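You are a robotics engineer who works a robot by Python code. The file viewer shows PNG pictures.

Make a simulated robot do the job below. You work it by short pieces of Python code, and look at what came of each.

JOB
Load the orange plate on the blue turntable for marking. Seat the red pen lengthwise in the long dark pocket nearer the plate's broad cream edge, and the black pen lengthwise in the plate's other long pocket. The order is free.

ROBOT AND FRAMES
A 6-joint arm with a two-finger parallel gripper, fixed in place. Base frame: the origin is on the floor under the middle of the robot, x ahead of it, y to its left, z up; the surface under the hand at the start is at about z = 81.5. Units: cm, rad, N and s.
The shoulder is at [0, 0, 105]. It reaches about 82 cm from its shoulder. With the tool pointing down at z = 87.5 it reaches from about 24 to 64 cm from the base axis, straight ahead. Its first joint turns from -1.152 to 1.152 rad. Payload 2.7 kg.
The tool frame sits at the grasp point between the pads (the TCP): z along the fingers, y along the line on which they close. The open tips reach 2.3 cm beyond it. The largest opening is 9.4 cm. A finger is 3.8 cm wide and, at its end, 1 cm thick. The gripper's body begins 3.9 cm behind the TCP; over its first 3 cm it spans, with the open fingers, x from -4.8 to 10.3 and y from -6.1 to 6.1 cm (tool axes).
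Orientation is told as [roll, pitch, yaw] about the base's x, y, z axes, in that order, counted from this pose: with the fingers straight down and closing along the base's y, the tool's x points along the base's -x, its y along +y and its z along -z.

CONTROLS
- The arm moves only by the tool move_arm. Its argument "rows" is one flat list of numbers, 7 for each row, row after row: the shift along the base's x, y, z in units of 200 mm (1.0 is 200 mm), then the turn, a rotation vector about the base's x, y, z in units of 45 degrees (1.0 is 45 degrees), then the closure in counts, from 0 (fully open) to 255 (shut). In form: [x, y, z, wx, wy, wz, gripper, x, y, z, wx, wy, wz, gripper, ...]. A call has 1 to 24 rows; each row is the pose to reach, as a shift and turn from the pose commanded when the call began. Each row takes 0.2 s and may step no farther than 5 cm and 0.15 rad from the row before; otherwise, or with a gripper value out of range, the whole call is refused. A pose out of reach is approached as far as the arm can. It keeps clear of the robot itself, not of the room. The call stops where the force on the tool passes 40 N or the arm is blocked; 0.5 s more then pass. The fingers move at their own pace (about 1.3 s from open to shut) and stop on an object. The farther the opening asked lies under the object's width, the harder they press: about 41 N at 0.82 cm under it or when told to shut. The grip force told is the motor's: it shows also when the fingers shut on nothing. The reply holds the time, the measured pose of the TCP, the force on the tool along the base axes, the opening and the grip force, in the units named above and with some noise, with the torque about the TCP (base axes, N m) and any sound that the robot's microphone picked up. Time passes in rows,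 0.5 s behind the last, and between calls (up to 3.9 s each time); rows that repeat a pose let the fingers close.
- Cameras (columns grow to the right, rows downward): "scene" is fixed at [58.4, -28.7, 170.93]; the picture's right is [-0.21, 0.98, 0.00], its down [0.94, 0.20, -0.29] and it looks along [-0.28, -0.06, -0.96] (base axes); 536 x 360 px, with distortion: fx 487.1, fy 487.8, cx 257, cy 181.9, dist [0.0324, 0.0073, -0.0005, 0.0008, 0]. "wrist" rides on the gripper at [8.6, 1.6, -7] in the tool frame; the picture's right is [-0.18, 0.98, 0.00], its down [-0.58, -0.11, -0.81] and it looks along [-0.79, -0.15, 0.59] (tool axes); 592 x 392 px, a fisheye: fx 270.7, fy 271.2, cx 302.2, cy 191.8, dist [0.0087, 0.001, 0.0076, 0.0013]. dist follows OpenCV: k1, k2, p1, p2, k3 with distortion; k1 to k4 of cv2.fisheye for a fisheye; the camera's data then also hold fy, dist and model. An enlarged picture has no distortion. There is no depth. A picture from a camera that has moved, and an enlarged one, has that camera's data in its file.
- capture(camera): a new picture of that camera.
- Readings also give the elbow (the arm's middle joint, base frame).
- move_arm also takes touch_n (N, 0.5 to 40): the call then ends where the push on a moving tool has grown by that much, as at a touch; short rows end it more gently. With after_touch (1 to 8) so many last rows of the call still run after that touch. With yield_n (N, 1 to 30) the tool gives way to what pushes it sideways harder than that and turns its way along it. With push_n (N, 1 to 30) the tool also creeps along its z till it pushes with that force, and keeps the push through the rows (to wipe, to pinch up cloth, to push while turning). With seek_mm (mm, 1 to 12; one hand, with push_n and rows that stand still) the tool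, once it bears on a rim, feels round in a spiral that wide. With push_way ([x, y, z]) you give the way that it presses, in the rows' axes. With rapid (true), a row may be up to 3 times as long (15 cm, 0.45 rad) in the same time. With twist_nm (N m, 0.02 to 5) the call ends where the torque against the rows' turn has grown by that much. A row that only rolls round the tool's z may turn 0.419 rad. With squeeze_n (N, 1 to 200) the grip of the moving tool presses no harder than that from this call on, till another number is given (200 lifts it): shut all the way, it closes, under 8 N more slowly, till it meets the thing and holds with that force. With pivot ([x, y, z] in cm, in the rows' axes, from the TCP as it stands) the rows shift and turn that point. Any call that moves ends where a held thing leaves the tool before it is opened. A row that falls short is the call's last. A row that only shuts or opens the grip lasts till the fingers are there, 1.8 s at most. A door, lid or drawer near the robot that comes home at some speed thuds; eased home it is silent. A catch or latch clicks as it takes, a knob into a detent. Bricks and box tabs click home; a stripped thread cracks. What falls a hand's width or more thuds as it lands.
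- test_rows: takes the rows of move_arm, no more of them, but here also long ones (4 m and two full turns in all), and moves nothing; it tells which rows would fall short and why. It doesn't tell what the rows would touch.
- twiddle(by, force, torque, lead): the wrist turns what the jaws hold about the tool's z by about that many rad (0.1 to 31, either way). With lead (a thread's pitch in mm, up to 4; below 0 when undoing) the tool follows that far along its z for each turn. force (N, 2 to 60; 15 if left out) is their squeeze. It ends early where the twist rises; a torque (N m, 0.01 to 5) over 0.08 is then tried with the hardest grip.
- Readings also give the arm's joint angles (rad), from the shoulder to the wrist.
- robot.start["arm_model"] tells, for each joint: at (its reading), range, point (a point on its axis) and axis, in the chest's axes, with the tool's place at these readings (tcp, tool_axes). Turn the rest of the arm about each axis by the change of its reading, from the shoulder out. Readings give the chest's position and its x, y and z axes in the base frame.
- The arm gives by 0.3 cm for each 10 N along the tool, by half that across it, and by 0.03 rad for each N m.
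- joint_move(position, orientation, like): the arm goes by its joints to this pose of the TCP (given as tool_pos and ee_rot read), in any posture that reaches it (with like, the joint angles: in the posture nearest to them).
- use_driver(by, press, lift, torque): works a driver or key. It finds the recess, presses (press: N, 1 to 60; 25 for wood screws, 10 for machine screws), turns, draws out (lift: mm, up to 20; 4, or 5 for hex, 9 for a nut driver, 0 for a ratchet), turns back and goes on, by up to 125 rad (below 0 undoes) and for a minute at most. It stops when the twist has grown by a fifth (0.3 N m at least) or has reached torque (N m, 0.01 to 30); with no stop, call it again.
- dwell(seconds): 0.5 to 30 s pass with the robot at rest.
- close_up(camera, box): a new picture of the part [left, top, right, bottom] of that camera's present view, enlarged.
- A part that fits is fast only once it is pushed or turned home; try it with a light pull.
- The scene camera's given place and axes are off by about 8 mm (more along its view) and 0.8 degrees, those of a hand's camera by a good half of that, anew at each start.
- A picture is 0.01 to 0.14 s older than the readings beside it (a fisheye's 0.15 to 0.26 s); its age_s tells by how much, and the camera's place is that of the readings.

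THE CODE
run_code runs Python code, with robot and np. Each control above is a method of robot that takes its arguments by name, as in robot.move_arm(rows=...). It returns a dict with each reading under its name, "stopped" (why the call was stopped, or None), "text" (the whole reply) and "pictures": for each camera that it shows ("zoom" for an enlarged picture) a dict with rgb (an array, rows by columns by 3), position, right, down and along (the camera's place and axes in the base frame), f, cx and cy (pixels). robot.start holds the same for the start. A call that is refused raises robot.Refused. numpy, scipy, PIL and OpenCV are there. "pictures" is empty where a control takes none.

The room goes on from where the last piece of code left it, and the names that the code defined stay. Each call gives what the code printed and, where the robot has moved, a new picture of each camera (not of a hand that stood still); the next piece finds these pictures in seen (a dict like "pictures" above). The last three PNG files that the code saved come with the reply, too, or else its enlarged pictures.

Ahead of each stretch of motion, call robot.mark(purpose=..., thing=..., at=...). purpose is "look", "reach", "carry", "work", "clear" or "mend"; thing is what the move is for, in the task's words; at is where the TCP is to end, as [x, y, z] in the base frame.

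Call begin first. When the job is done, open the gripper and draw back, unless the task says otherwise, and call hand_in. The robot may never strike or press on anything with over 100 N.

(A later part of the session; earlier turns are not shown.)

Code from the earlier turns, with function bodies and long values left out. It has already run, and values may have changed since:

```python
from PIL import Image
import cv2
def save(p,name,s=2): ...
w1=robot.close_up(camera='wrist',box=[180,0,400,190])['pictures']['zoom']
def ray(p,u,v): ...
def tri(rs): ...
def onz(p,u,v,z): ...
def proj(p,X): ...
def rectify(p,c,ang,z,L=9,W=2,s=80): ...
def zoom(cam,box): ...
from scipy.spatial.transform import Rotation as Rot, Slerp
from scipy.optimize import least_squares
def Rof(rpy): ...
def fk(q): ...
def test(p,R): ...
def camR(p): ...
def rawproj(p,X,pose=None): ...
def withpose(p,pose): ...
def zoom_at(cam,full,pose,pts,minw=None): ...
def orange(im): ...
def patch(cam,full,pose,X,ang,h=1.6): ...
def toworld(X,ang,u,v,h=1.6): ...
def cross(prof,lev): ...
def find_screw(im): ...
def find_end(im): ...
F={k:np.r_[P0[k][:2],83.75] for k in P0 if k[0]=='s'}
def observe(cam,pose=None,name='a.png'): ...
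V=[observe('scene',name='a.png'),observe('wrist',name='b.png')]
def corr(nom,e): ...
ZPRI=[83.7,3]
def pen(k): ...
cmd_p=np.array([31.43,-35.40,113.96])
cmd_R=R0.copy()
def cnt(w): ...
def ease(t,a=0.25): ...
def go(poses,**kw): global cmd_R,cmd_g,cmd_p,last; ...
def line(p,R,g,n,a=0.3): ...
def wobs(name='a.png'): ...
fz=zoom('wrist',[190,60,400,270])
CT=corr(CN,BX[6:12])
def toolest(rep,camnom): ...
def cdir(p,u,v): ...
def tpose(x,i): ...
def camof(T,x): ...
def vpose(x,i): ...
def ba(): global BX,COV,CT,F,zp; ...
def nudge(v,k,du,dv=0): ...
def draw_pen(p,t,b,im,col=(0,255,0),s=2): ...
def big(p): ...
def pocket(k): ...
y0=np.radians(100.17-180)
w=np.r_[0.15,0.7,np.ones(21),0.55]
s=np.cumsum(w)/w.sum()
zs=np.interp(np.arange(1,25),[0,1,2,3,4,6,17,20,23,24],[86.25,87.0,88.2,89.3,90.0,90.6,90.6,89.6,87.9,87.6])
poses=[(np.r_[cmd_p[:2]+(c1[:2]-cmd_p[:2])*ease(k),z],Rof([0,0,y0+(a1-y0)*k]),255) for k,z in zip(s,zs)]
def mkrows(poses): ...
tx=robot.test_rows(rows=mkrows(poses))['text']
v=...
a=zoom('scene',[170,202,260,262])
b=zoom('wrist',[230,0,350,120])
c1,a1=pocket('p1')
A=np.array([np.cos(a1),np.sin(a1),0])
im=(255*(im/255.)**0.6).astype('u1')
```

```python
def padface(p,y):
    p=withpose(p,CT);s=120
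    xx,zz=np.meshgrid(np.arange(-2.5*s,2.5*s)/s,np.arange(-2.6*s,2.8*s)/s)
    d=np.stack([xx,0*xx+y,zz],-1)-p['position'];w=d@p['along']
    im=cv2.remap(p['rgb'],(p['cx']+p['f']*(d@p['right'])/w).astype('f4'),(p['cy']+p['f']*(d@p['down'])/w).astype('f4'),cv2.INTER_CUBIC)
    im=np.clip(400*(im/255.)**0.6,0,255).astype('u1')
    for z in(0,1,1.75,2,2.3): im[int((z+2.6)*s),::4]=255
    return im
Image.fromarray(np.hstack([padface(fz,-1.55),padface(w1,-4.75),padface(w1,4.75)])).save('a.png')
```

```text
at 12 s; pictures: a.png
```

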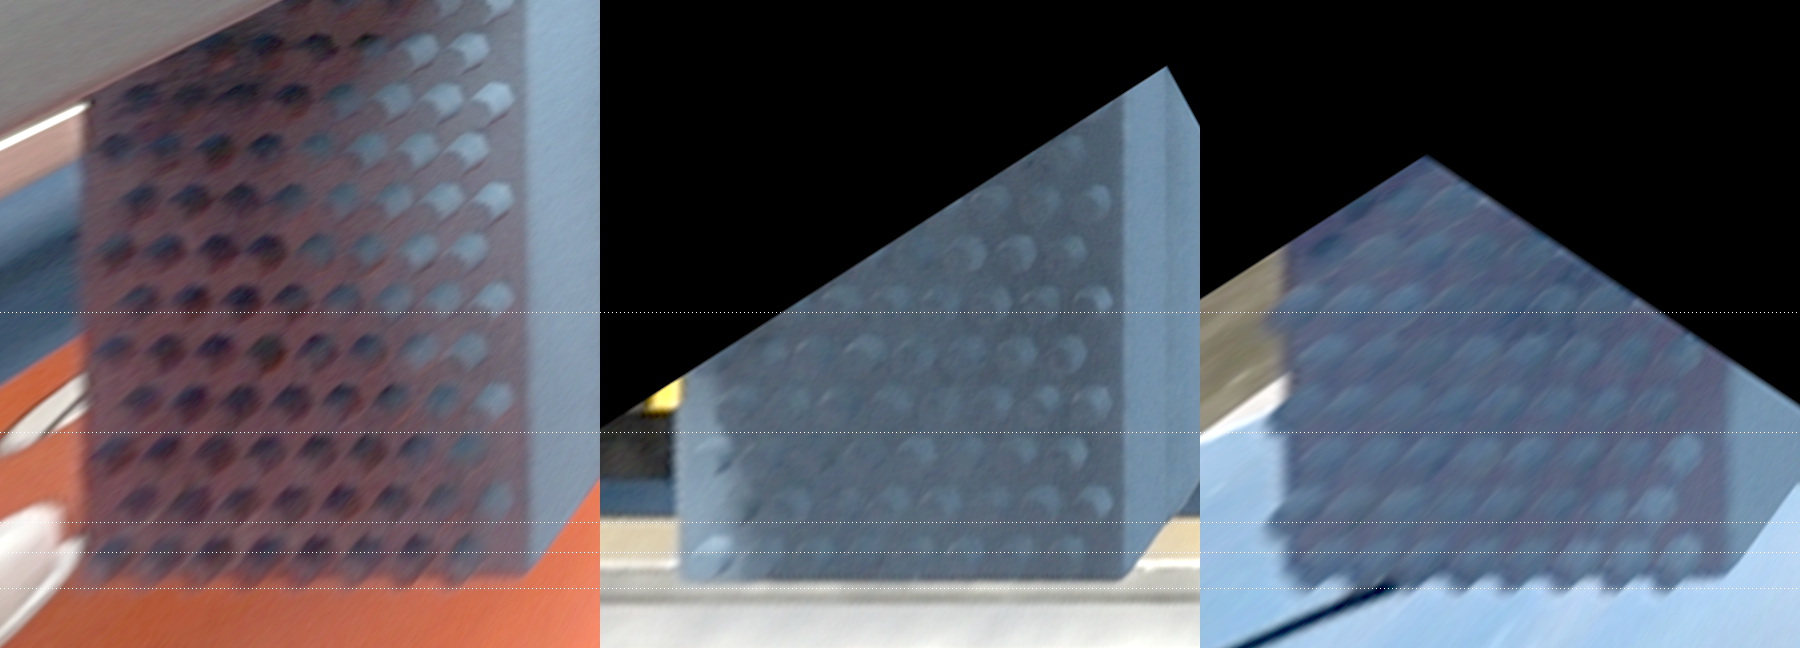

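```python
c2,a2=pocket('p2');A2=np.array([np.cos(a2),np.sin(a2),0]);N2=np.array([np.sin(a2),-np.cos(a2),0])
rt,rb=pen('r');rc=(rt+rb)/2;A1=(rt-rb)/np.linalg.norm(rt-rb);ar=np.arctan2(*(rb-rt)[1::-1])
def place_pose(t,phi,dl,zpen=1.75,shift=0.1,w=1.7,gap=0.05):
    R=Rot.from_rotvec(-A2*np.radians(phi)).as_matrix()@Rot.from_rotvec(-N2*np.radians(dl)).as_matrix()@Rof([0,0,a2-np.pi])
    # keep the pen's plan direction on the pocket's
    x=R[:,0];R=Rot.from_rotvec([0,0,a2-np.arctan2(x[1],x[0])]).as_matrix()@R
    low=min((R@[sx*1.88,sy*(w/2+0.85),2.3])[2] for sx in(-1,1) for sy in(-1,1))
    p=c2+A2*shift-R@[-t,0,zpen];p[2]=zp+gap-low
    return p,R
def wr(p,R): return np.linalg.norm(p-R[:,2]*17.2-[0,0,105])
def ik(p,R,q0):
    idx=[0,1,3,4,5,6]
    def f(x):
        q=np.zeros(7);q[idx]=x;a,B=fk(q);return np.r_[a-p,20*Rot.from_matrix(B@R.T).as_rotvec()]
    s=least_squares(f,np.array(q0)[idx]);return s.x.round(2),np.abs(s.fun).max().round(3)
for t in(1.0,1.4,1.8):
    pg=np.r_[(rc+t*A1)[:2],zp+2.3];print('t',t,'pick',pg.round(2),wr(pg,Rof([0,0,ar])).round(2),ik(pg,Rof([0,0,ar]),last['joint angles']))
    for phi,dl in((8,4),(10,4),(12,4),(10,5),(8,6),(10,6),(14,2)):
        p,R=place_pose(t,phi,dl);tip=p+R@[7.11-t,0,1.75];but=p+R@[-7.11-t,0,1.75]
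        print('  ',phi,dl,p.round(2),wr(p,R).round(2),'tip z',(tip[2]-zp).round(2),'but z',(but[2]-zp).round(2),ik(p,R,[.55,1.4,0,.4,0,1.2,.7]))
for r in(64.2,64.3,64.4,64.5):
    p=np.r_[r*np.cos(.66),-r*np.sin(.66),86.1];print(r,robot.test_rows(rows=list((p-cmd_p)/20)+[0,0,0,200])['text'])
```

```text
t 1.0 pick [ 50.17 -38.93  86.07] 63.53 (array([ 0.58,  1.34,  0.51, -0.  ,  1.29, -2.33]), np.float64(0.0))
   8 4 [ 55.61 -38.49  86.46] 65.22 tip z 0.54 but z 1.52 (array([0.55, 1.51, 0.17, 0.06, 1.3 , 0.74]), np.float64(0.384))
   10 4 [ 55.55 -38.51  86.5 ] 64.83 tip z 0.59 but z 1.57 (array([0.56, 1.51, 0.16, 0.08, 1.29, 0.72]), np.float64(0.203))
   12 4 [ 55.49 -38.53  86.54] 64.44 tip z 0.65 but z 1.62 (array([0.56, 1.51, 0.16, 0.11, 1.28, 0.7 ]), np.float64(0.027))
   10 5 [ 55.54 -38.48  86.53] 64.57 tip z 0.52 but z 1.74 (array([0.55, 1.51, 0.16, 0.07, 1.28, 0.72]), np.float64(0.082))
   8 6 [ 55.59 -38.44  86.51] 64.72 tip z 0.39 but z 1.86 (array([0.54, 1.51, 0.17, 0.03, 1.28, 0.74]), np.float64(0.141))
   10 6 [ 55.53 -38.46  86.56] 64.32 tip z 0.45 but z 1.91 (array([0.55, 1.46, 0.27, 0.06, 1.22, 0.72]), np.float64(0.0))
   14 2 [ 55.45 -38.6   86.52] 64.57 tip z 0.85 but z 1.33 (array([0.58, 1.51, 0.15, 0.17, 1.29, 0.68]), np.float64(0.094))
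t 1.4 pick [ 50.24 -39.32  86.07] 63.82 (array([ 0.59,  1.37,  0.45, -0.  ,  1.32, -2.33]), np.float64(0.0))
   8 4 [ 55.5  -38.11  86.46] 64.91 tip z 0.57 but z 1.55 (array([0.54, 1.51, 0.17, 0.06, 1.31, 0.74]), np.float64(0.237))
   10 4 [ 55.44 -38.13  86.5 ] 64.51 tip z 0.62 but z 1.6 (array([0.55, 1.51, 0.16, 0.08, 1.3 , 0.72]), np.float64(0.055))
   12 4 [ 55.38 -38.14  86.54] 64.13 tip z 0.68 but z 1.65 (array([0.56, 1.42, 0.34, 0.12, 1.2 , 0.7 ]), np.float64(0.0))
   10 5 [ 55.43 -38.1   86.53] 64.26 tip z 0.56 but z 1.78 (array([0.55, 1.44, 0.3 , 0.07, 1.22, 0.72]), np.float64(0.0))
   8 6 [ 55.48 -38.06  86.51] 64.41 tip z 0.43 but z 1.9 (array([0.54, 1.49, 0.21, 0.03, 1.27, 0.75]), np.float64(0.0))
   10 6 [ 55.43 -38.07  86.56] 64.01 tip z 0.49 but z 1.95 (array([0.54, 1.4 , 0.39, 0.06, 1.16, 0.72]), np.float64(0.0))
   14 2 [ 55.34 -38.21  86.52] 64.25 tip z 0.86 but z 1.35 (array([0.57, 1.45, 0.27, 0.17, 1.24, 0.68]), np.float64(0.0))
t 1.8 pick [ 50.31 -39.72  86.07] 64.12 (array([ 0.59,  1.41,  0.37, -0.  ,  1.36, -2.34]), np.float64(0.0))
   8 4 [ 55.39 -37.72  86.46] 64.6 tip z 0.59 but z 1.58 (array([0.54, 1.51, 0.17, 0.06, 1.32, 0.74]), np.float64(0.091))
   10 4 [ 55.33 -37.74  86.5 ] 64.2 tip z 0.65 but z 1.63 (array([0.55, 1.43, 0.32, 0.09, 1.22, 0.72]), np.float64(0.0))
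   12 4 [ 55.28 -37.76  86.54] 63.81 tip z 0.71 but z 1.68 (array([0.56, 1.38, 0.43, 0.12, 1.15, 0.7 ]), np.float64(0.0))
   10 5 [ 55.32 -37.72  86.53] 63.95 tip z 0.59 but z 1.81 (array([0.54, 1.39, 0.4 , 0.08, 1.17, 0.72]), np.float64(0.0))
   8 6 [ 55.38 -37.67  86.51] 64.1 tip z 0.47 but z 1.95 (array([0.53, 1.41, 0.37, 0.03, 1.19, 0.75]), np.float64(0.0))
   10 6 [ 55.32 -37.69  86.56] 63.7 tip z 0.53 but z 1.99 (array([0.54, 1.36, 0.46, 0.06, 1.12, 0.73]), np.float64(0.0))
   14 2 [ 55.23 -37.83  86.52] 63.93 tip z 0.88 but z 1.36 (array([0.57, 1.39, 0.38, 0.17, 1.18, 0.67]), np.float64(0.0))
64.2 every row is in reach
64.3 every row is in reach
64.4 every row is in reach
64.5 every row is in reach
at 12 s; pictures: scene, wrist
```

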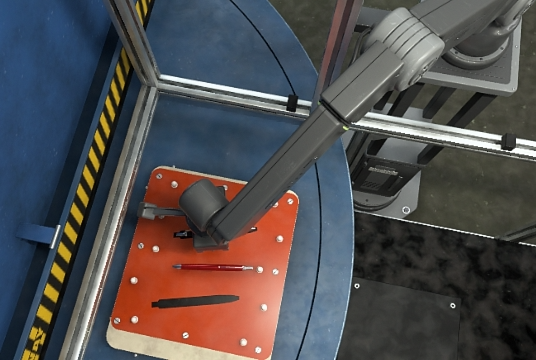

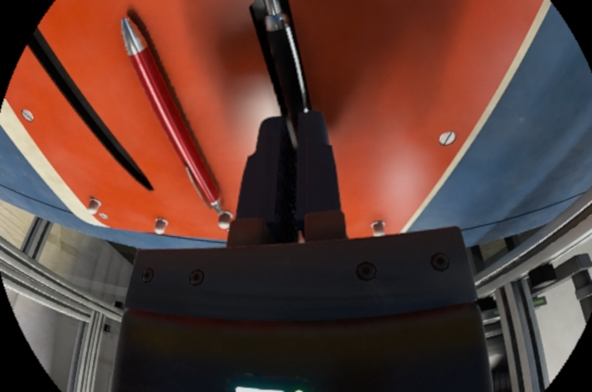

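```python
TT=1.7;pg=np.r_[(rc+TT*A1)[:2],zp+2.3];Rg=Rof([0,0,ar])
cmd_p=np.array([43.68,-38.92,87.6])
end=np.r_[pg[:2],87.3]
ss=[0.05,0.25,0.55,0.82,0.97,1,1];zs=[88.4,89.2,89.5,89.4,88.8,87.8,87.3]
sl=Slerp([0,1],Rot.from_matrix([cmd_R,Rg]))
poses=[(np.r_[(cmd_p+(end-cmd_p)*s)[:2],z],sl(s).as_matrix(),cnt(2.4)) for s,z in zip(ss,zs)]
tx=robot.test_rows(rows=mkrows(poses))['text'];print(tx)
if tx.startswith('every'):
    robot.mark(purpose='reach',thing='red pen',at=list(pg))
    go(poses,squeeze_n=200)
    v=wobs();v['T']=toolest(last,v['nom']);print(v['T'][0])
    hz=zoom('wrist',[190,0,400,210]);im=big(hz)
    draw_pen(withpose(hz,camof(v['T'],BX)),rt,rb,im);Image.fromarray(im).save('b.png')
```

```text
every row is in reach
time_s: 13.3
tool_pos: [50.27, -39.61, 87.19]
ee_rot: [0.004, -0.001, 1.745]
contact_force: [0.7, -0.2, 0.4]
ft_torque: [0.01, -0.01, 0.03]
gripper_width: 2.37
finger_force: 0.1
joint angles: [0.59, 1.382, 0.0, 0.394, -0.002, 1.367, -2.335]
elbow: [26.51, -17.68, 108.19]
joints allow a turn about the tool's z of: [5.236, -0.524]
chest position: [0.01, -0.03, 105.1]
chest axes: [[1.0, 0.0, 0.0], [0.0, 1.0, 0.0], [0.0, 0.0, 1.0]]
cmd [ 50.29 -39.62  87.3 ] [0.    0.    1.746]
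[ 50.18 -48.48  94.09] [ 50.18 -48.48  94.09] ['sB', 'sG', 'p1b', 'p1t', 'p2b']
[ 50.29945445 -39.62648786  87.23749982]
at 13 s; pictures: scene, wrist, a.png, b.png
```

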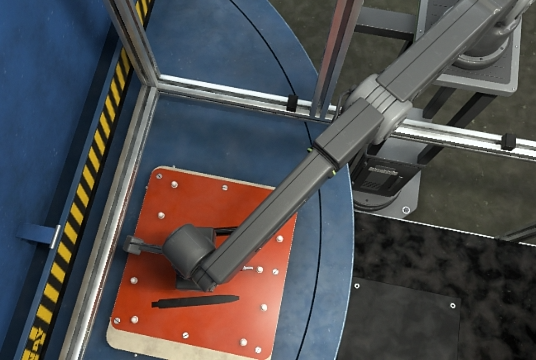

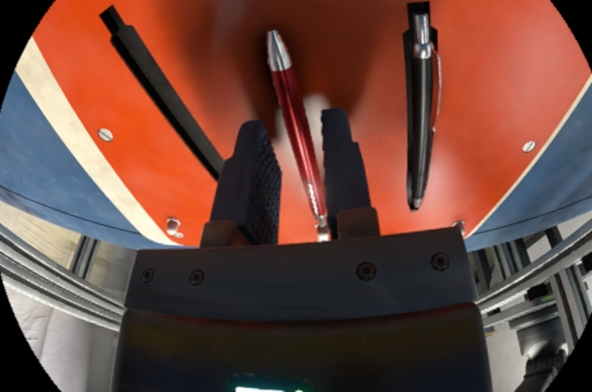

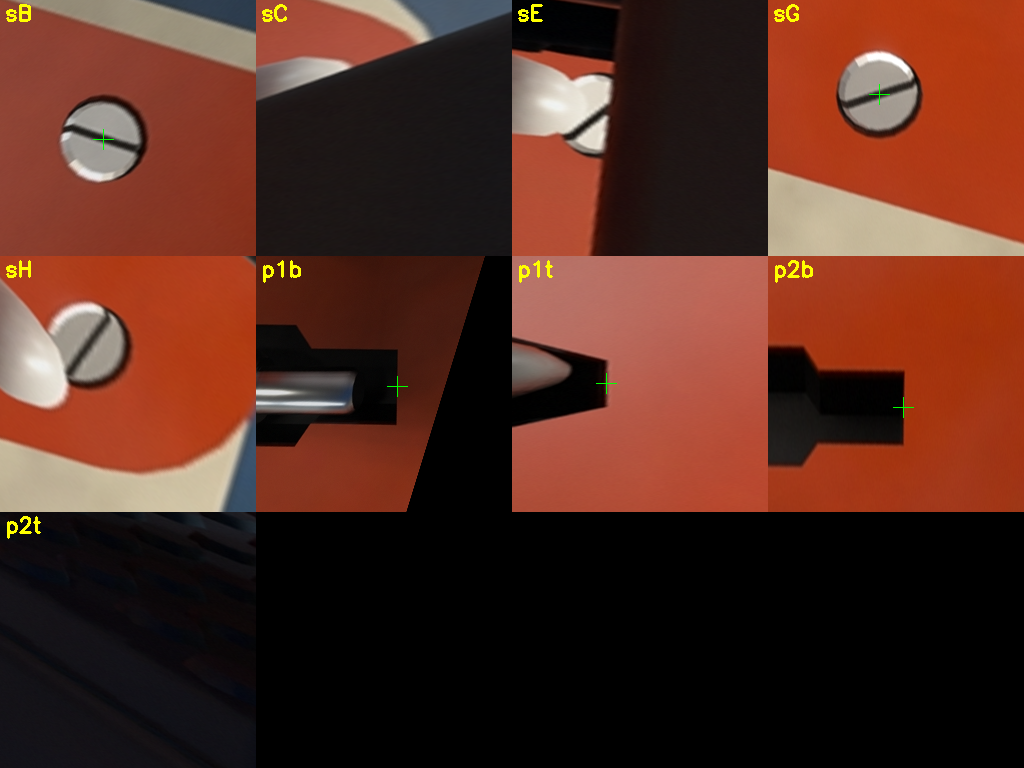

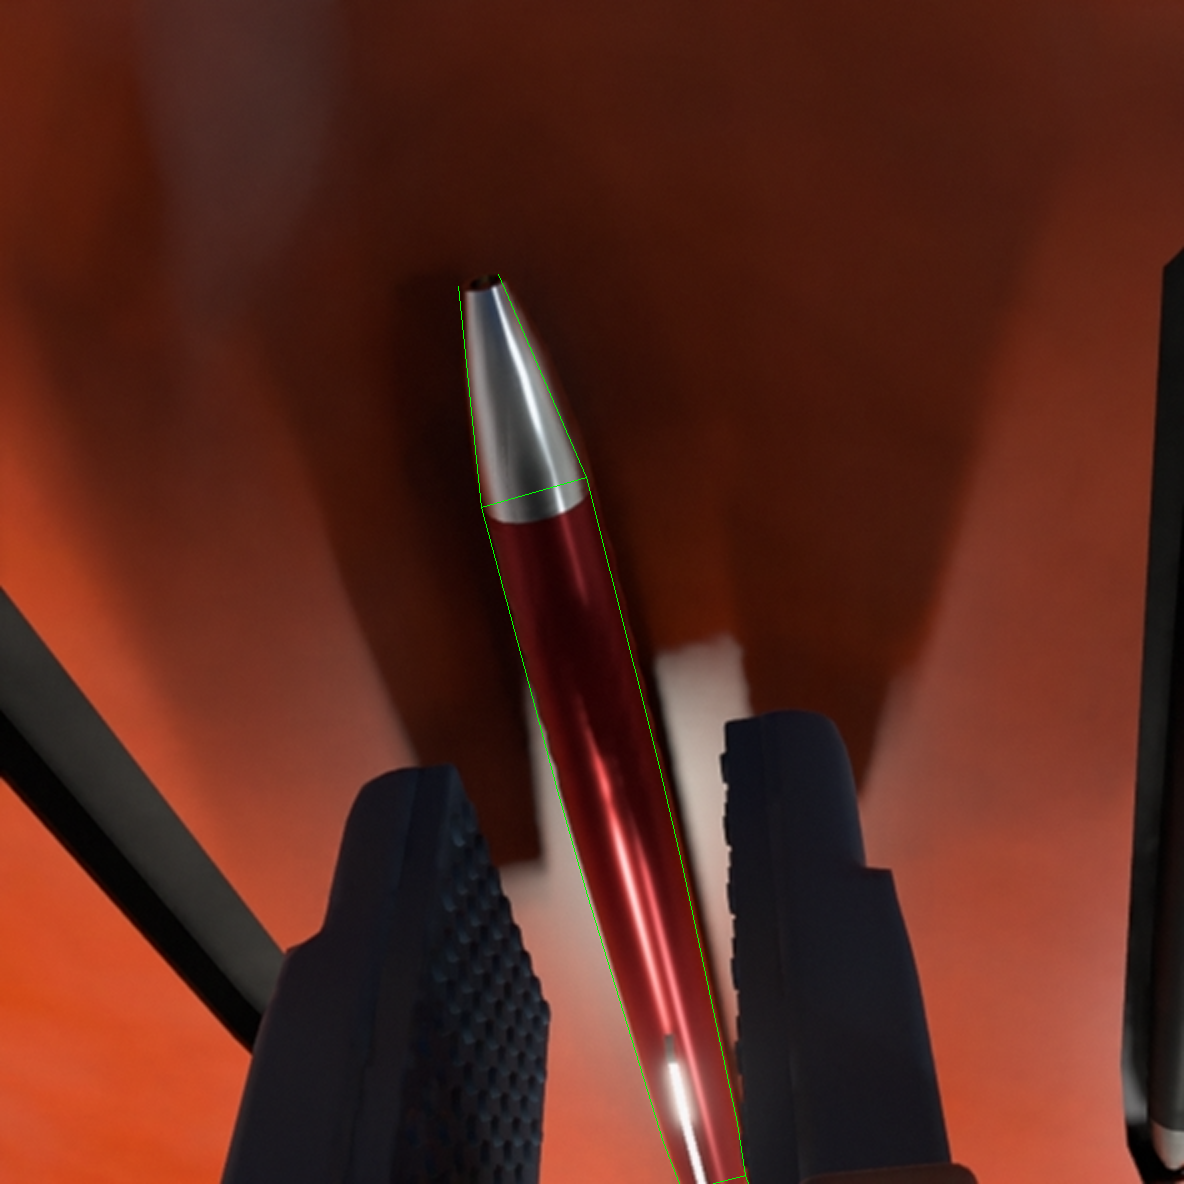

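```python
zs=[86.85,86.5,86.32,86.22,86.13,86.05,85.97,85.89,85.81,85.73,85.65]
poses=[(np.r_[pg[:2],z],Rg,cnt(2.0)) for z in zs]
robot.mark(purpose='reach',thing='red pen',at=list(pg))
go(poses,touch_n=2.0);print(fk(last['joint angles'])[0])
```

```text
time_s: 15.5
tool_pos: [50.27, -39.57, 86.03]
ee_rot: [0.002, -0.001, 1.745]
contact_force: [0.5, -0.8, 1.2]
ft_torque: [0.01, 0.0, -0.04]
gripper_width: 2.0
finger_force: 0.2
joint angles: [0.59, 1.407, 0.0, 0.382, -0.002, 1.354, -2.335]
elbow: [26.6, -17.98, 107.74]
joints allow a turn about the tool's z of: [5.236, -0.524]
chest position: [0.01, -0.03, 105.1]
chest axes: [[1.0, 0.0, 0.0], [0.0, 1.0, 0.0], [0.0, 0.0, 1.0]]
stopped in row 8: the force on the tool changed by as much as was asked; the commanded pose now lies on the row's line, as far along as the tool got
cmd [ 50.27 -39.57  86.03] [ 2.000e-03 -1.000e-03  1.745e+00]
[ 50.34122351 -39.59477915  86.07406736]
at 16 s; pictures: scene, wrist
```

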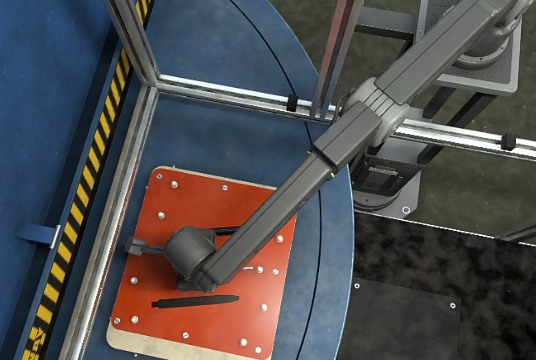

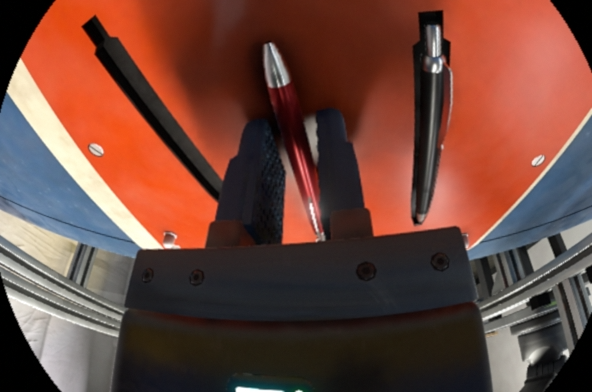

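```python
cmd_p=np.r_[pg[:2],86.03];cmd_R=Rg
G=240
go([(cmd_p,Rg,G),(cmd_p,Rg,G)])
v=wobs();v['T']=toolest(last,v['nom']);print(v['T'][0])
g0=zoom('wrist',[230,20,350,140]);im=big(g0)
draw_pen(withpose(g0,camof(v['T'],BX)),rt,rb,im);Image.fromarray(im).save('b.png')
```

```text
time_s: 16.4
tool_pos: [50.27, -39.56, 86.03]
ee_rot: [0.002, -0.001, 1.745]
contact_force: [-0.3, 0.2, 0.1]
mean force: [0.19, 0.19, 0.12]
ft_torque: [-0.01, 0.01, 0.02]
gripper_width: 1.01
finger_force: 23.5
joint angles: [0.59, 1.407, 0.0, 0.382, -0.002, 1.354, -2.335]
elbow: [26.6, -17.98, 107.74]
joints allow a turn about the tool's z of: [5.236, -0.524]
chest position: [0.01, -0.03, 105.1]
chest axes: [[1.0, 0.0, 0.0], [0.0, 1.0, 0.0], [0.0, 0.0, 1.0]]
cmd [ 50.29 -39.62  86.03] [0.    0.    1.746]
[ 50.27 -48.36  93.05] [ 50.27 -48.36  93.05] ['sB', 'sG', 'p1b', 'p1t', 'p2b']
[ 50.32904083 -39.59848583  86.06945219]
at 16 s; pictures: scene, wrist, a.png, b.png
```

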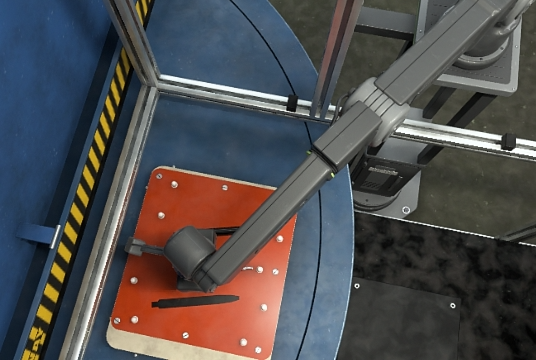

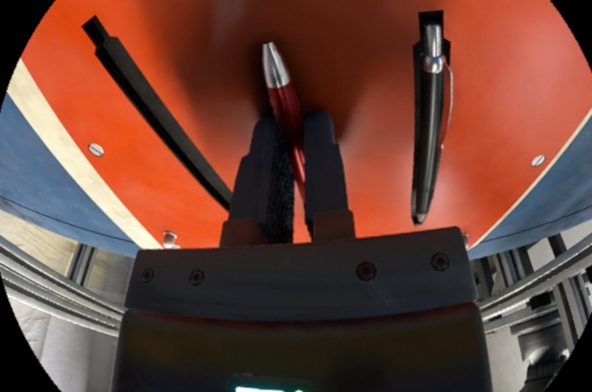

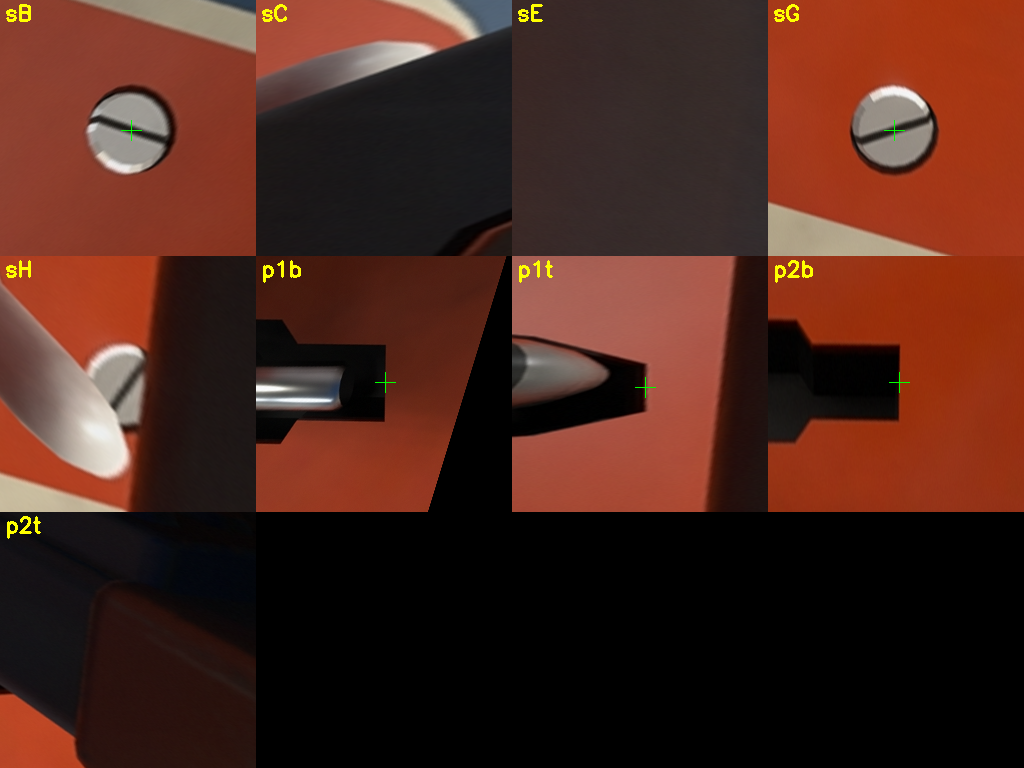

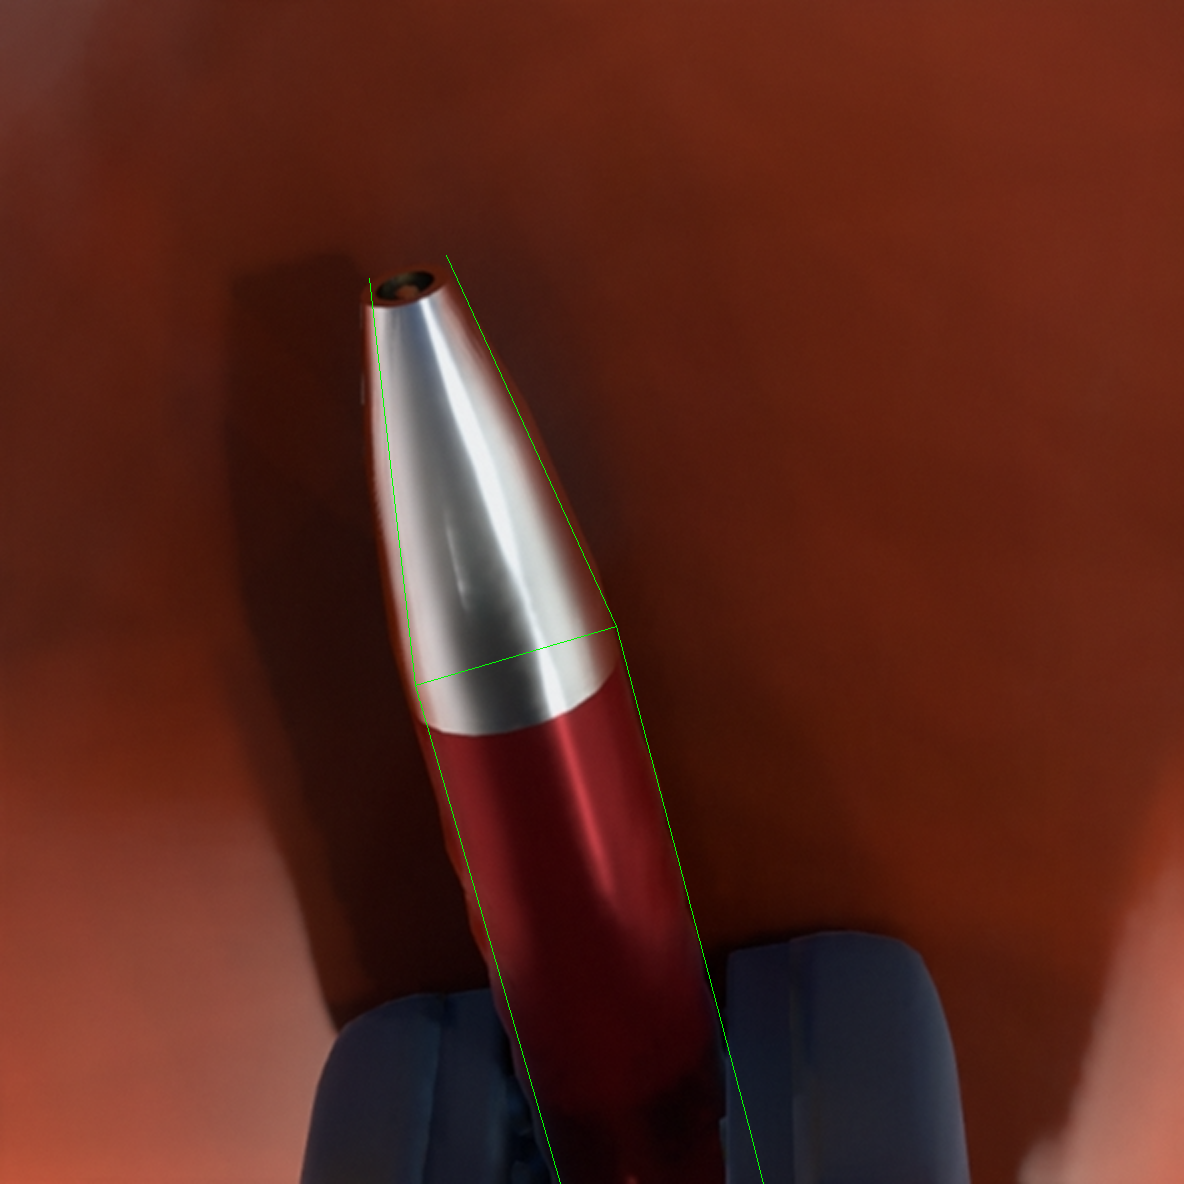

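```python
V.append(v);ZPRI[:]=[83.76,0.04];ba()
c2,a2=pocket('p2');A2=np.array([np.cos(a2),np.sin(a2),0]);N2=np.array([np.sin(a2),-np.cos(a2),0])
o,d=ray(withpose(g0,CT),405/2-.25,286/2-.25);tipT=o+d*(1.75-o[2])/d[2];print('tip in tool',tipT)
TT=7.11-tipT[0]
pp,Rp=place_pose(TT,12,3.3);print(pp,wr(pp,Rp))
yawF=a2-np.pi;Lf=Rot.from_matrix(Rp@Rof([0,0,yawF]).T).as_rotvec()
W0=cmd_p-17.2*cmd_R[:,2];W1=pp-17.2*Rp[:,2]
def carry(s,h):
    k=float(ease(s));R=Rot.from_rotvec(Lf*k).as_matrix()@Rof([0,0,ar+(yawF-ar)*s])
    return (W0+(W1-W0)*k+[0,0,h]+17.2*R[:,2],R,G)
w=np.r_[0,0.25,0.7,1,0.8,0.8,np.ones(17),0.6,0.2];SS=np.cumsum(w)/w.sum();N=len(SS)
HH=np.interp(np.arange(1,N+1),[0,1,2,3,4,N-6,N-3,N-1,N],[0,0.7,1.8,2.6,3,3,2.1,1.0,0.8])
path=[carry(s,h) for s,h in zip(SS,HH)];print(N,max(wr(p,R) for p,R,g in path),max(Rot.from_matrix(a[1]@b[1].T).magnitude() for a,b in zip(path,path[1:])))
tx=robot.test_rows(rows=mkrows(path[:24]))['text'];print(tx)
if tx.startswith('every'):
    robot.mark(purpose='carry',thing='red pen',at=list(pp))
    go(path[:5])
    g1=zoom('wrist',[230,20,350,140])
    PT=(tipT,tipT*[1,0,1]-[14.22,0,0]);ims=[]
    for g in(g0,g1):
        im=big(g);draw_pen(withpose(g,CT),*PT,im);ims.append(im[150:,200:1000])
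    Image.fromarray(np.hstack(ims)).save('a.png')
```

```text
rms 0.35 max 1.4
wrist [ 0.1865 -0.1008  0.005   0.0006 -0.0033 -0.0043] [0.0262 0.0375 0.0437 0.0008 0.0021 0.0016] 
z 83.76 0.04 finger [1.85 0.07 2.23]
p1b [ 45.75 -46.22  83.76] [0.03 0.03]
p1t [ 41.63 -31.62  83.76] [0.03 0.03]
p2b [ 58.24 -46.88  83.76] [0.04 0.05]
p2t [ 54.12 -32.28  83.76] [0.04 0.04]
view err [[-0.019 -0.008  0.001  0.     0.     0.001]
 [ 0.001 -0.011 -0.042 -0.     0.     0.001]
 [ 0.013 -0.009  0.022 -0.001 -0.    -0.   ]
 [-0.011 -0.011  0.024  0.001  0.    -0.001]
 [ 0.016  0.009 -0.007  0.     0.    -0.   ]]
b [ 39.76 -44.96  84.31] [ 37.25 -30.95  84.31] [ 38.51 -37.96  84.31] 100.16
r [ 51.25 -44.93  84.31] [ 48.75 -30.92  84.31] [ 50.   -37.93  84.31] 100.11
tool [ 50.32 -39.62  86.08] [ 2.3000e-03 -7.0000e-04  1.7445e+00] cmd [ 50.29 -39.62  86.03]
tip in tool [ 5.37065109 -0.01218228  1.75      ]
[ 55.30208624 -37.82037973  86.5153624 ] 64.03264893067886
25 64.03450879264726 0.14276933574923323
every row is in reach
time_s: 17.9
tool_pos: [50.55, -39.53, 89.21]
ee_rot: [-0.004, 0.001, 1.357]
contact_force: [0.0, 0.2, -0.9]
ft_torque: [0.02, 0.02, 0.02]
gripper_width: 1.01
finger_force: 23.2
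joint angles: [0.588, 1.367, 0.0, 0.368, 0.002, 1.403, -1.944]
elbow: [26.46, -17.47, 109.14]
joints allow a turn about the tool's z of: [4.887, -1.047]
chest position: [0.01, -0.03, 105.1]
chest axes: [[1.0, 0.0, 0.0], [0.0, 1.0, 0.0], [0.0, 0.0, 1.0]]
cmd [ 50.52 -39.54  89.03] [-0.009 -0.002  1.355]
at 18 s; pictures: scene, wrist, a.png
```

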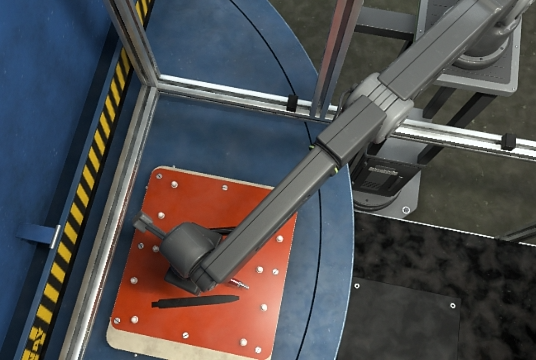

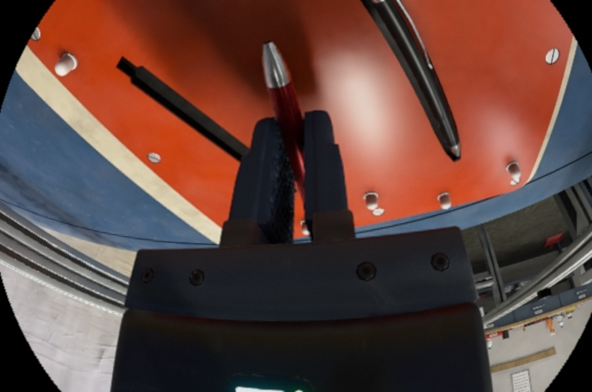

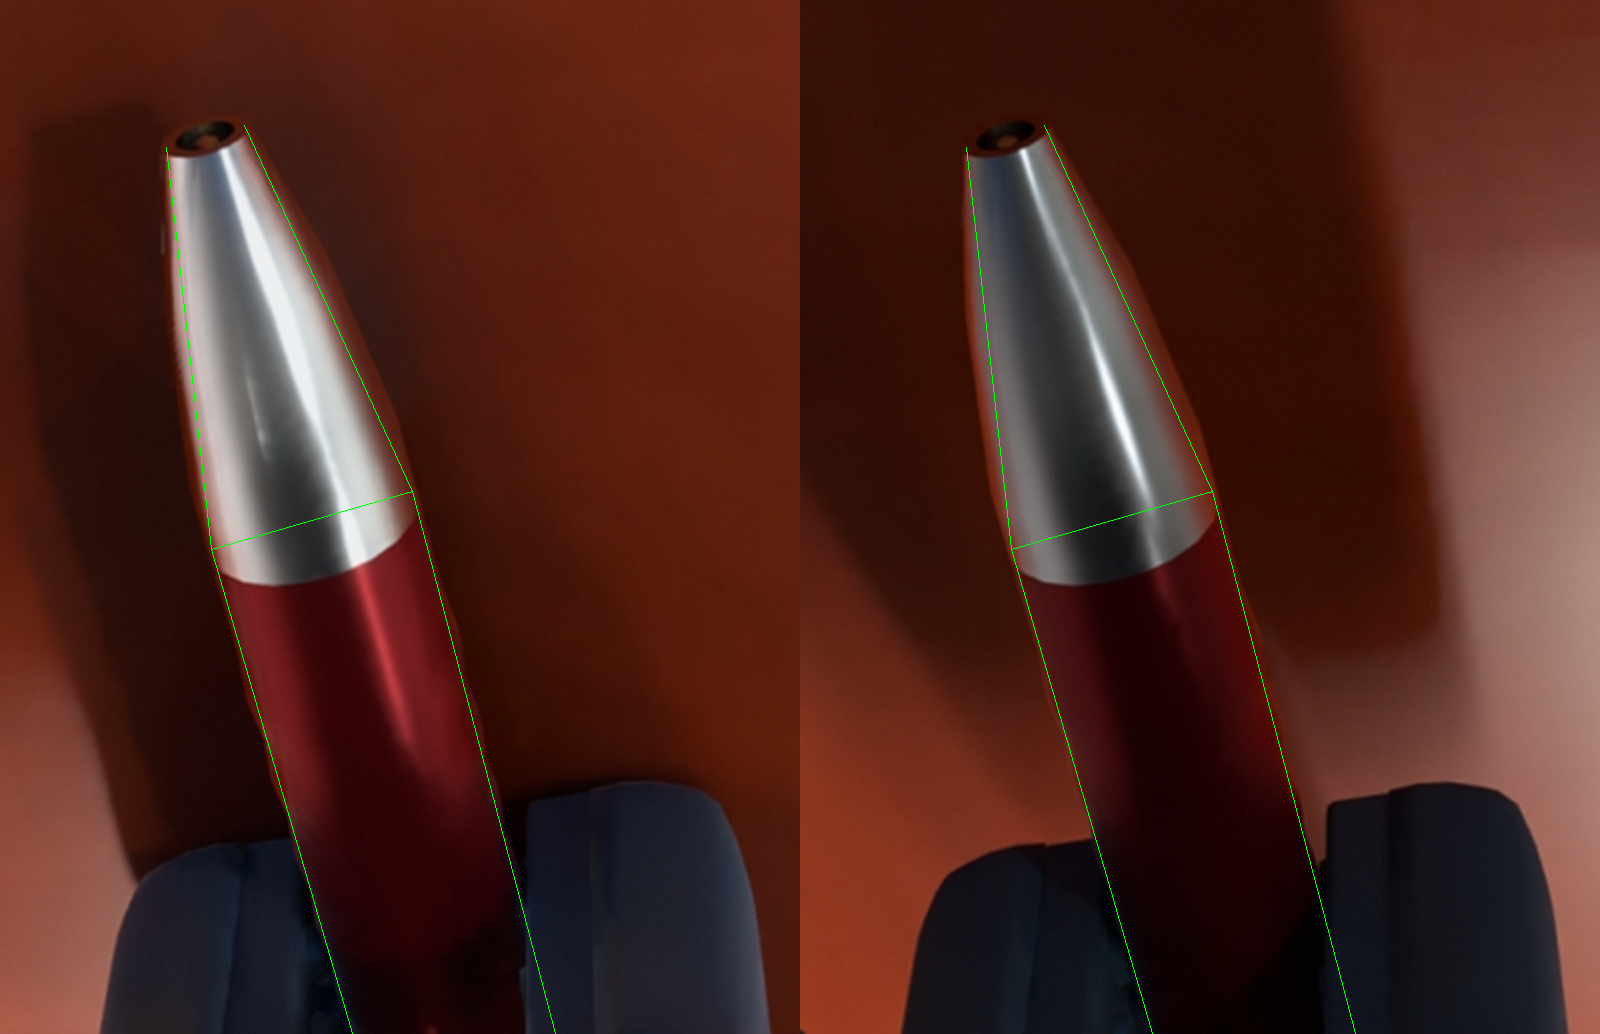

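```python
tx=robot.test_rows(rows=mkrows(path[5:]))['text'];print(tx)
if tx.startswith('every'):
    go(path[5:])
    v=wobs();v['T']=toolest(last,v['nom']);print(v['T'][0])
    g2=zoom('wrist',[230,20,350,140]);im=big(g2);draw_pen(withpose(g2,CT),*PT,im);Image.fromarray(im).save('b.png')
    s5=zoom('scene',[149,270,242,332]);im=big(s5);T=v['T']
    draw_pen(withpose(s5,vpose(BX,0)),*[T[0]+T[1]@x for x in PT],im);Image.fromarray(im).save('c.png')
```

```text
every row is in reach
time_s: 22.3
tool_pos: [55.22, -37.77, 87.36]
ee_rot: [0.211, -0.059, -1.298]
contact_force: [-0.6, -0.3, -1.0]
ft_torque: [-0.02, 0.0, 0.03]
gripper_width: 1.01
finger_force: 23.4
joint angles: [0.557, 1.381, 0.0, 0.391, 0.124, 1.189, 0.696]
elbow: [26.86, -17.28, 108.22]
joints allow a turn about the tool's z of: [2.269, -3.665]
chest position: [0.01, -0.03, 105.1]
chest axes: [[1.0, 0.0, 0.0], [0.0, 1.0, 0.0], [0.0, 0.0, 1.0]]
cmd [ 55.3  -37.82  87.32] [ 0.21  -0.056 -1.296]
[ 52.93 -29.05  93.92] [ 52.93 -29.05  93.92] ['sA', 'sG', 'p1b', 'p2t']
[ 55.24830279 -37.75739385  87.28275695]
at 22 s; pictures: scene, wrist, a.png, b.png, c.png
```

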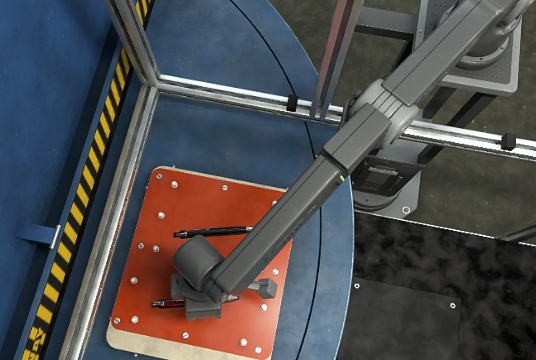

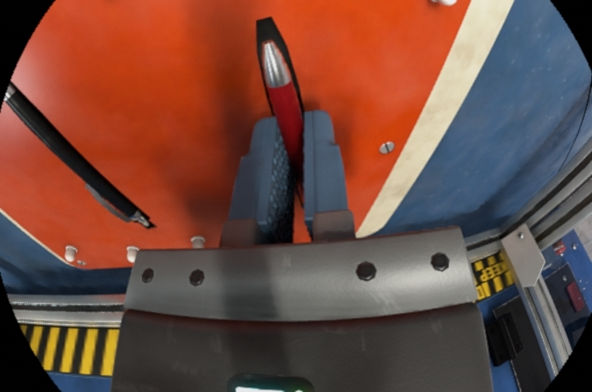

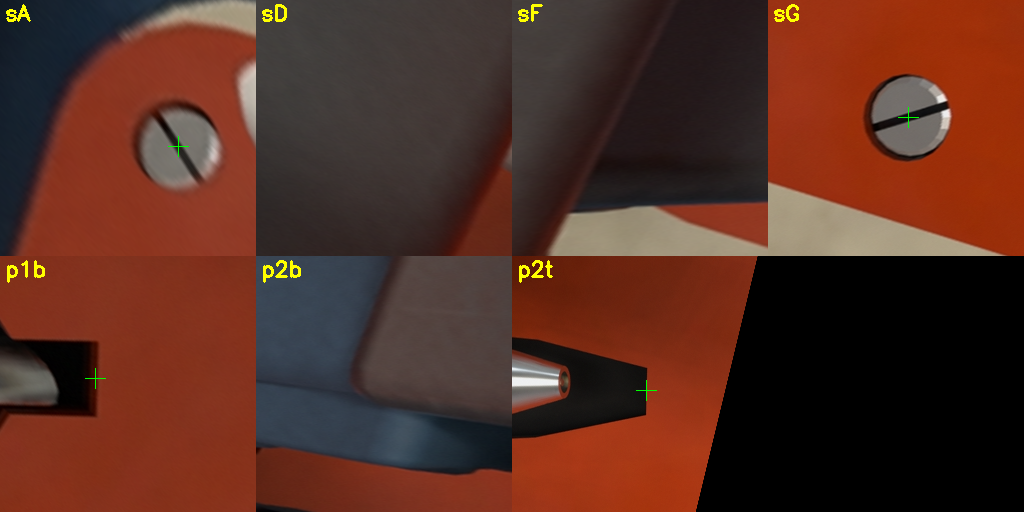

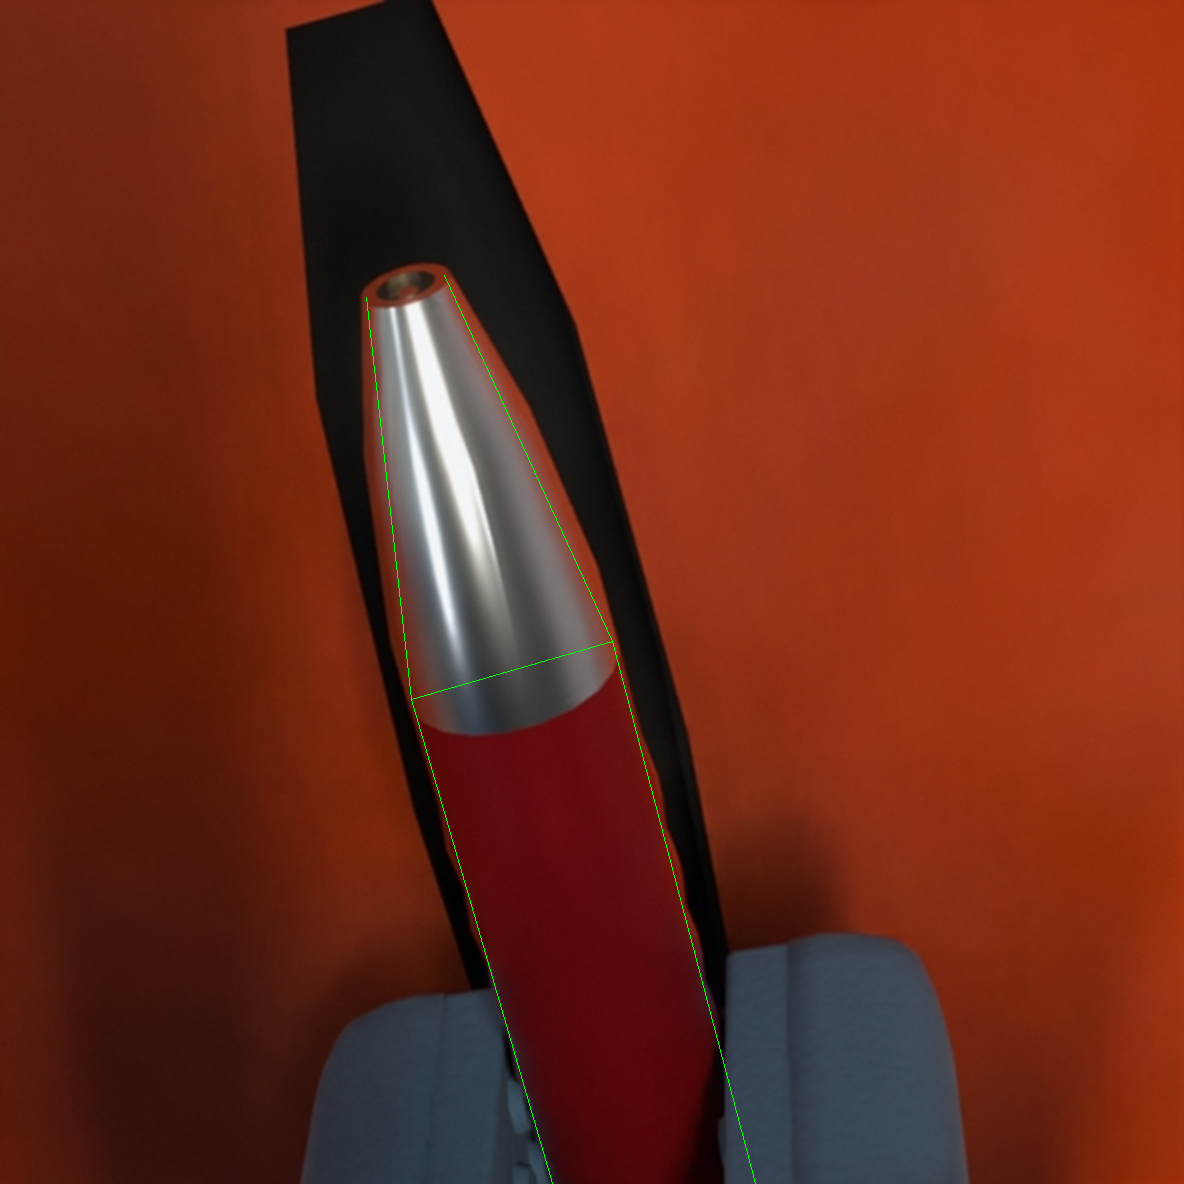

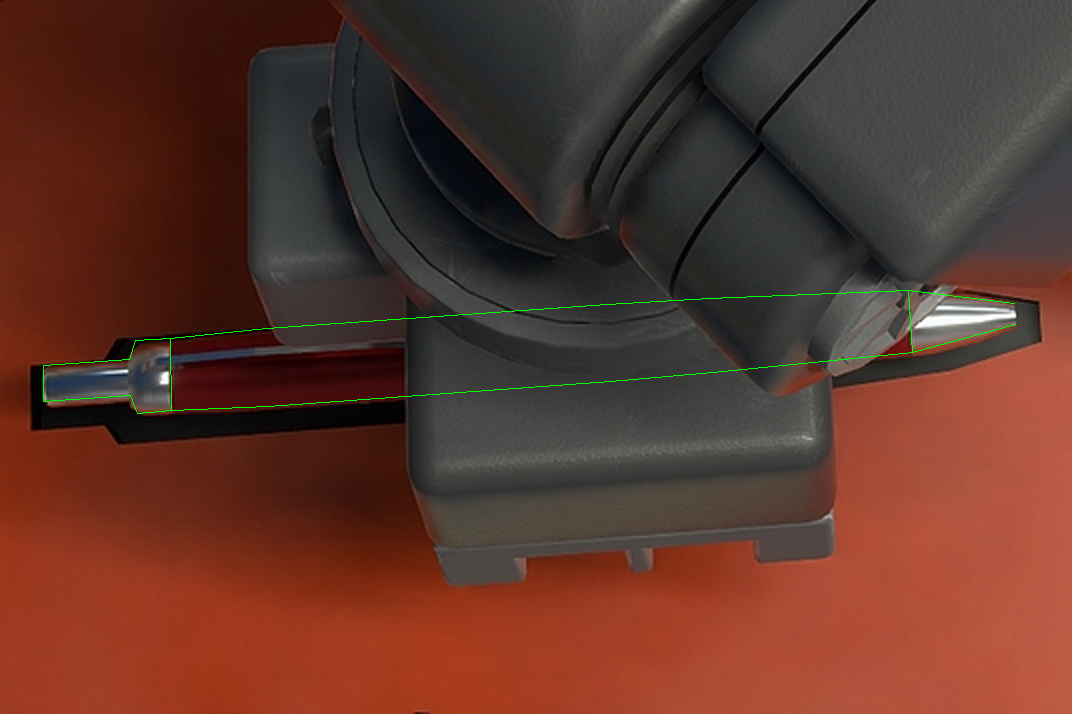

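```python
sp=withpose(s5,vpose(BX,0));E=[T[0]+T[1]@x for x in PT];off=[]
for (u,w_),e in zip(((1016,314),(44,385)),E):
    X=onz(sp,u/2-.25,w_/2-.25,e[2]);off.append([(X-c2)@A2,(X-c2)@N2]);print(np.round(off[-1],2),'model',np.round([(e-c2)@A2,(e-c2)@N2,e[2]-zp],2))
m=np.mean(off,0)
pf,Rf=place_pose(TT,12,2.8,w=1.8,gap=0.04);pf=pf+A2*(0.1-m[0])*0.7+N2*(-0.03-m[1])*0.7
print(pf,wr(pf,Rf))
poses=line(pf,Rf,G,3)+[(pf,Rf,G)]
tx=robot.test_rows(rows=mkrows(poses))['text'];print(tx)
if tx.startswith('every') and abs(off[0][1]-off[1][1])<0.15:
    go(poses)
    full=robot.capture(camera='wrist')['pictures']['wrist'];T=toolest(last,(full['position'],camR(full)))
    E=[T[0]+T[1]@x for x in PT];print([np.round([(e-c2)@A2,(e-c2)@N2,e[2]-zp],2) for e in E])
    s5=zoom('scene',[149,270,242,332]);im=big(s5)
    draw_pen(withpose(s5,vpose(BX,0)),*[np.r_[(c2+A2*k)[:2],e[2]] for k,e in zip((7.2,-7.0),E)],im);Image.fromarray(im).save('c.png')
```

```text
[ 7.29 -0.03] model [ 7.27 -0.04  1.49]
[-6.91 -0.02] model [-6.93 -0.05  2.34]
[ 55.31745616 -37.89536683  86.50077779] 64.20371550617766
every row is in reach
time_s: 23.2
tool_pos: [55.3, -37.97, 86.51]
ee_rot: [0.212, -0.049, -1.293]
contact_force: [0.4, -0.4, -1.1]
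ft_torque: [0.01, 0.03, -0.01]
gripper_width: 1.01
finger_force: 23.1
joint angles: [0.56, 1.422, 0.0, 0.326, 0.131, 1.216, 0.695]
elbow: [27.18, -17.03, 107.21]
joints allow a turn about the tool's z of: [2.269, -3.665]
chest position: [0.01, -0.03, 105.1]
chest axes: [[1.0, 0.0, 0.0], [0.0, 1.0, 0.0], [0.0, 0.0, 1.0]]
cmd [ 55.32 -37.9   86.5 ] [ 0.21  -0.048 -1.296]
[array([ 7.12, -0.02,  0.88]), array([-7.08, -0.01,  1.61])]
at 23 s; pictures: scene, wrist, c.png
```

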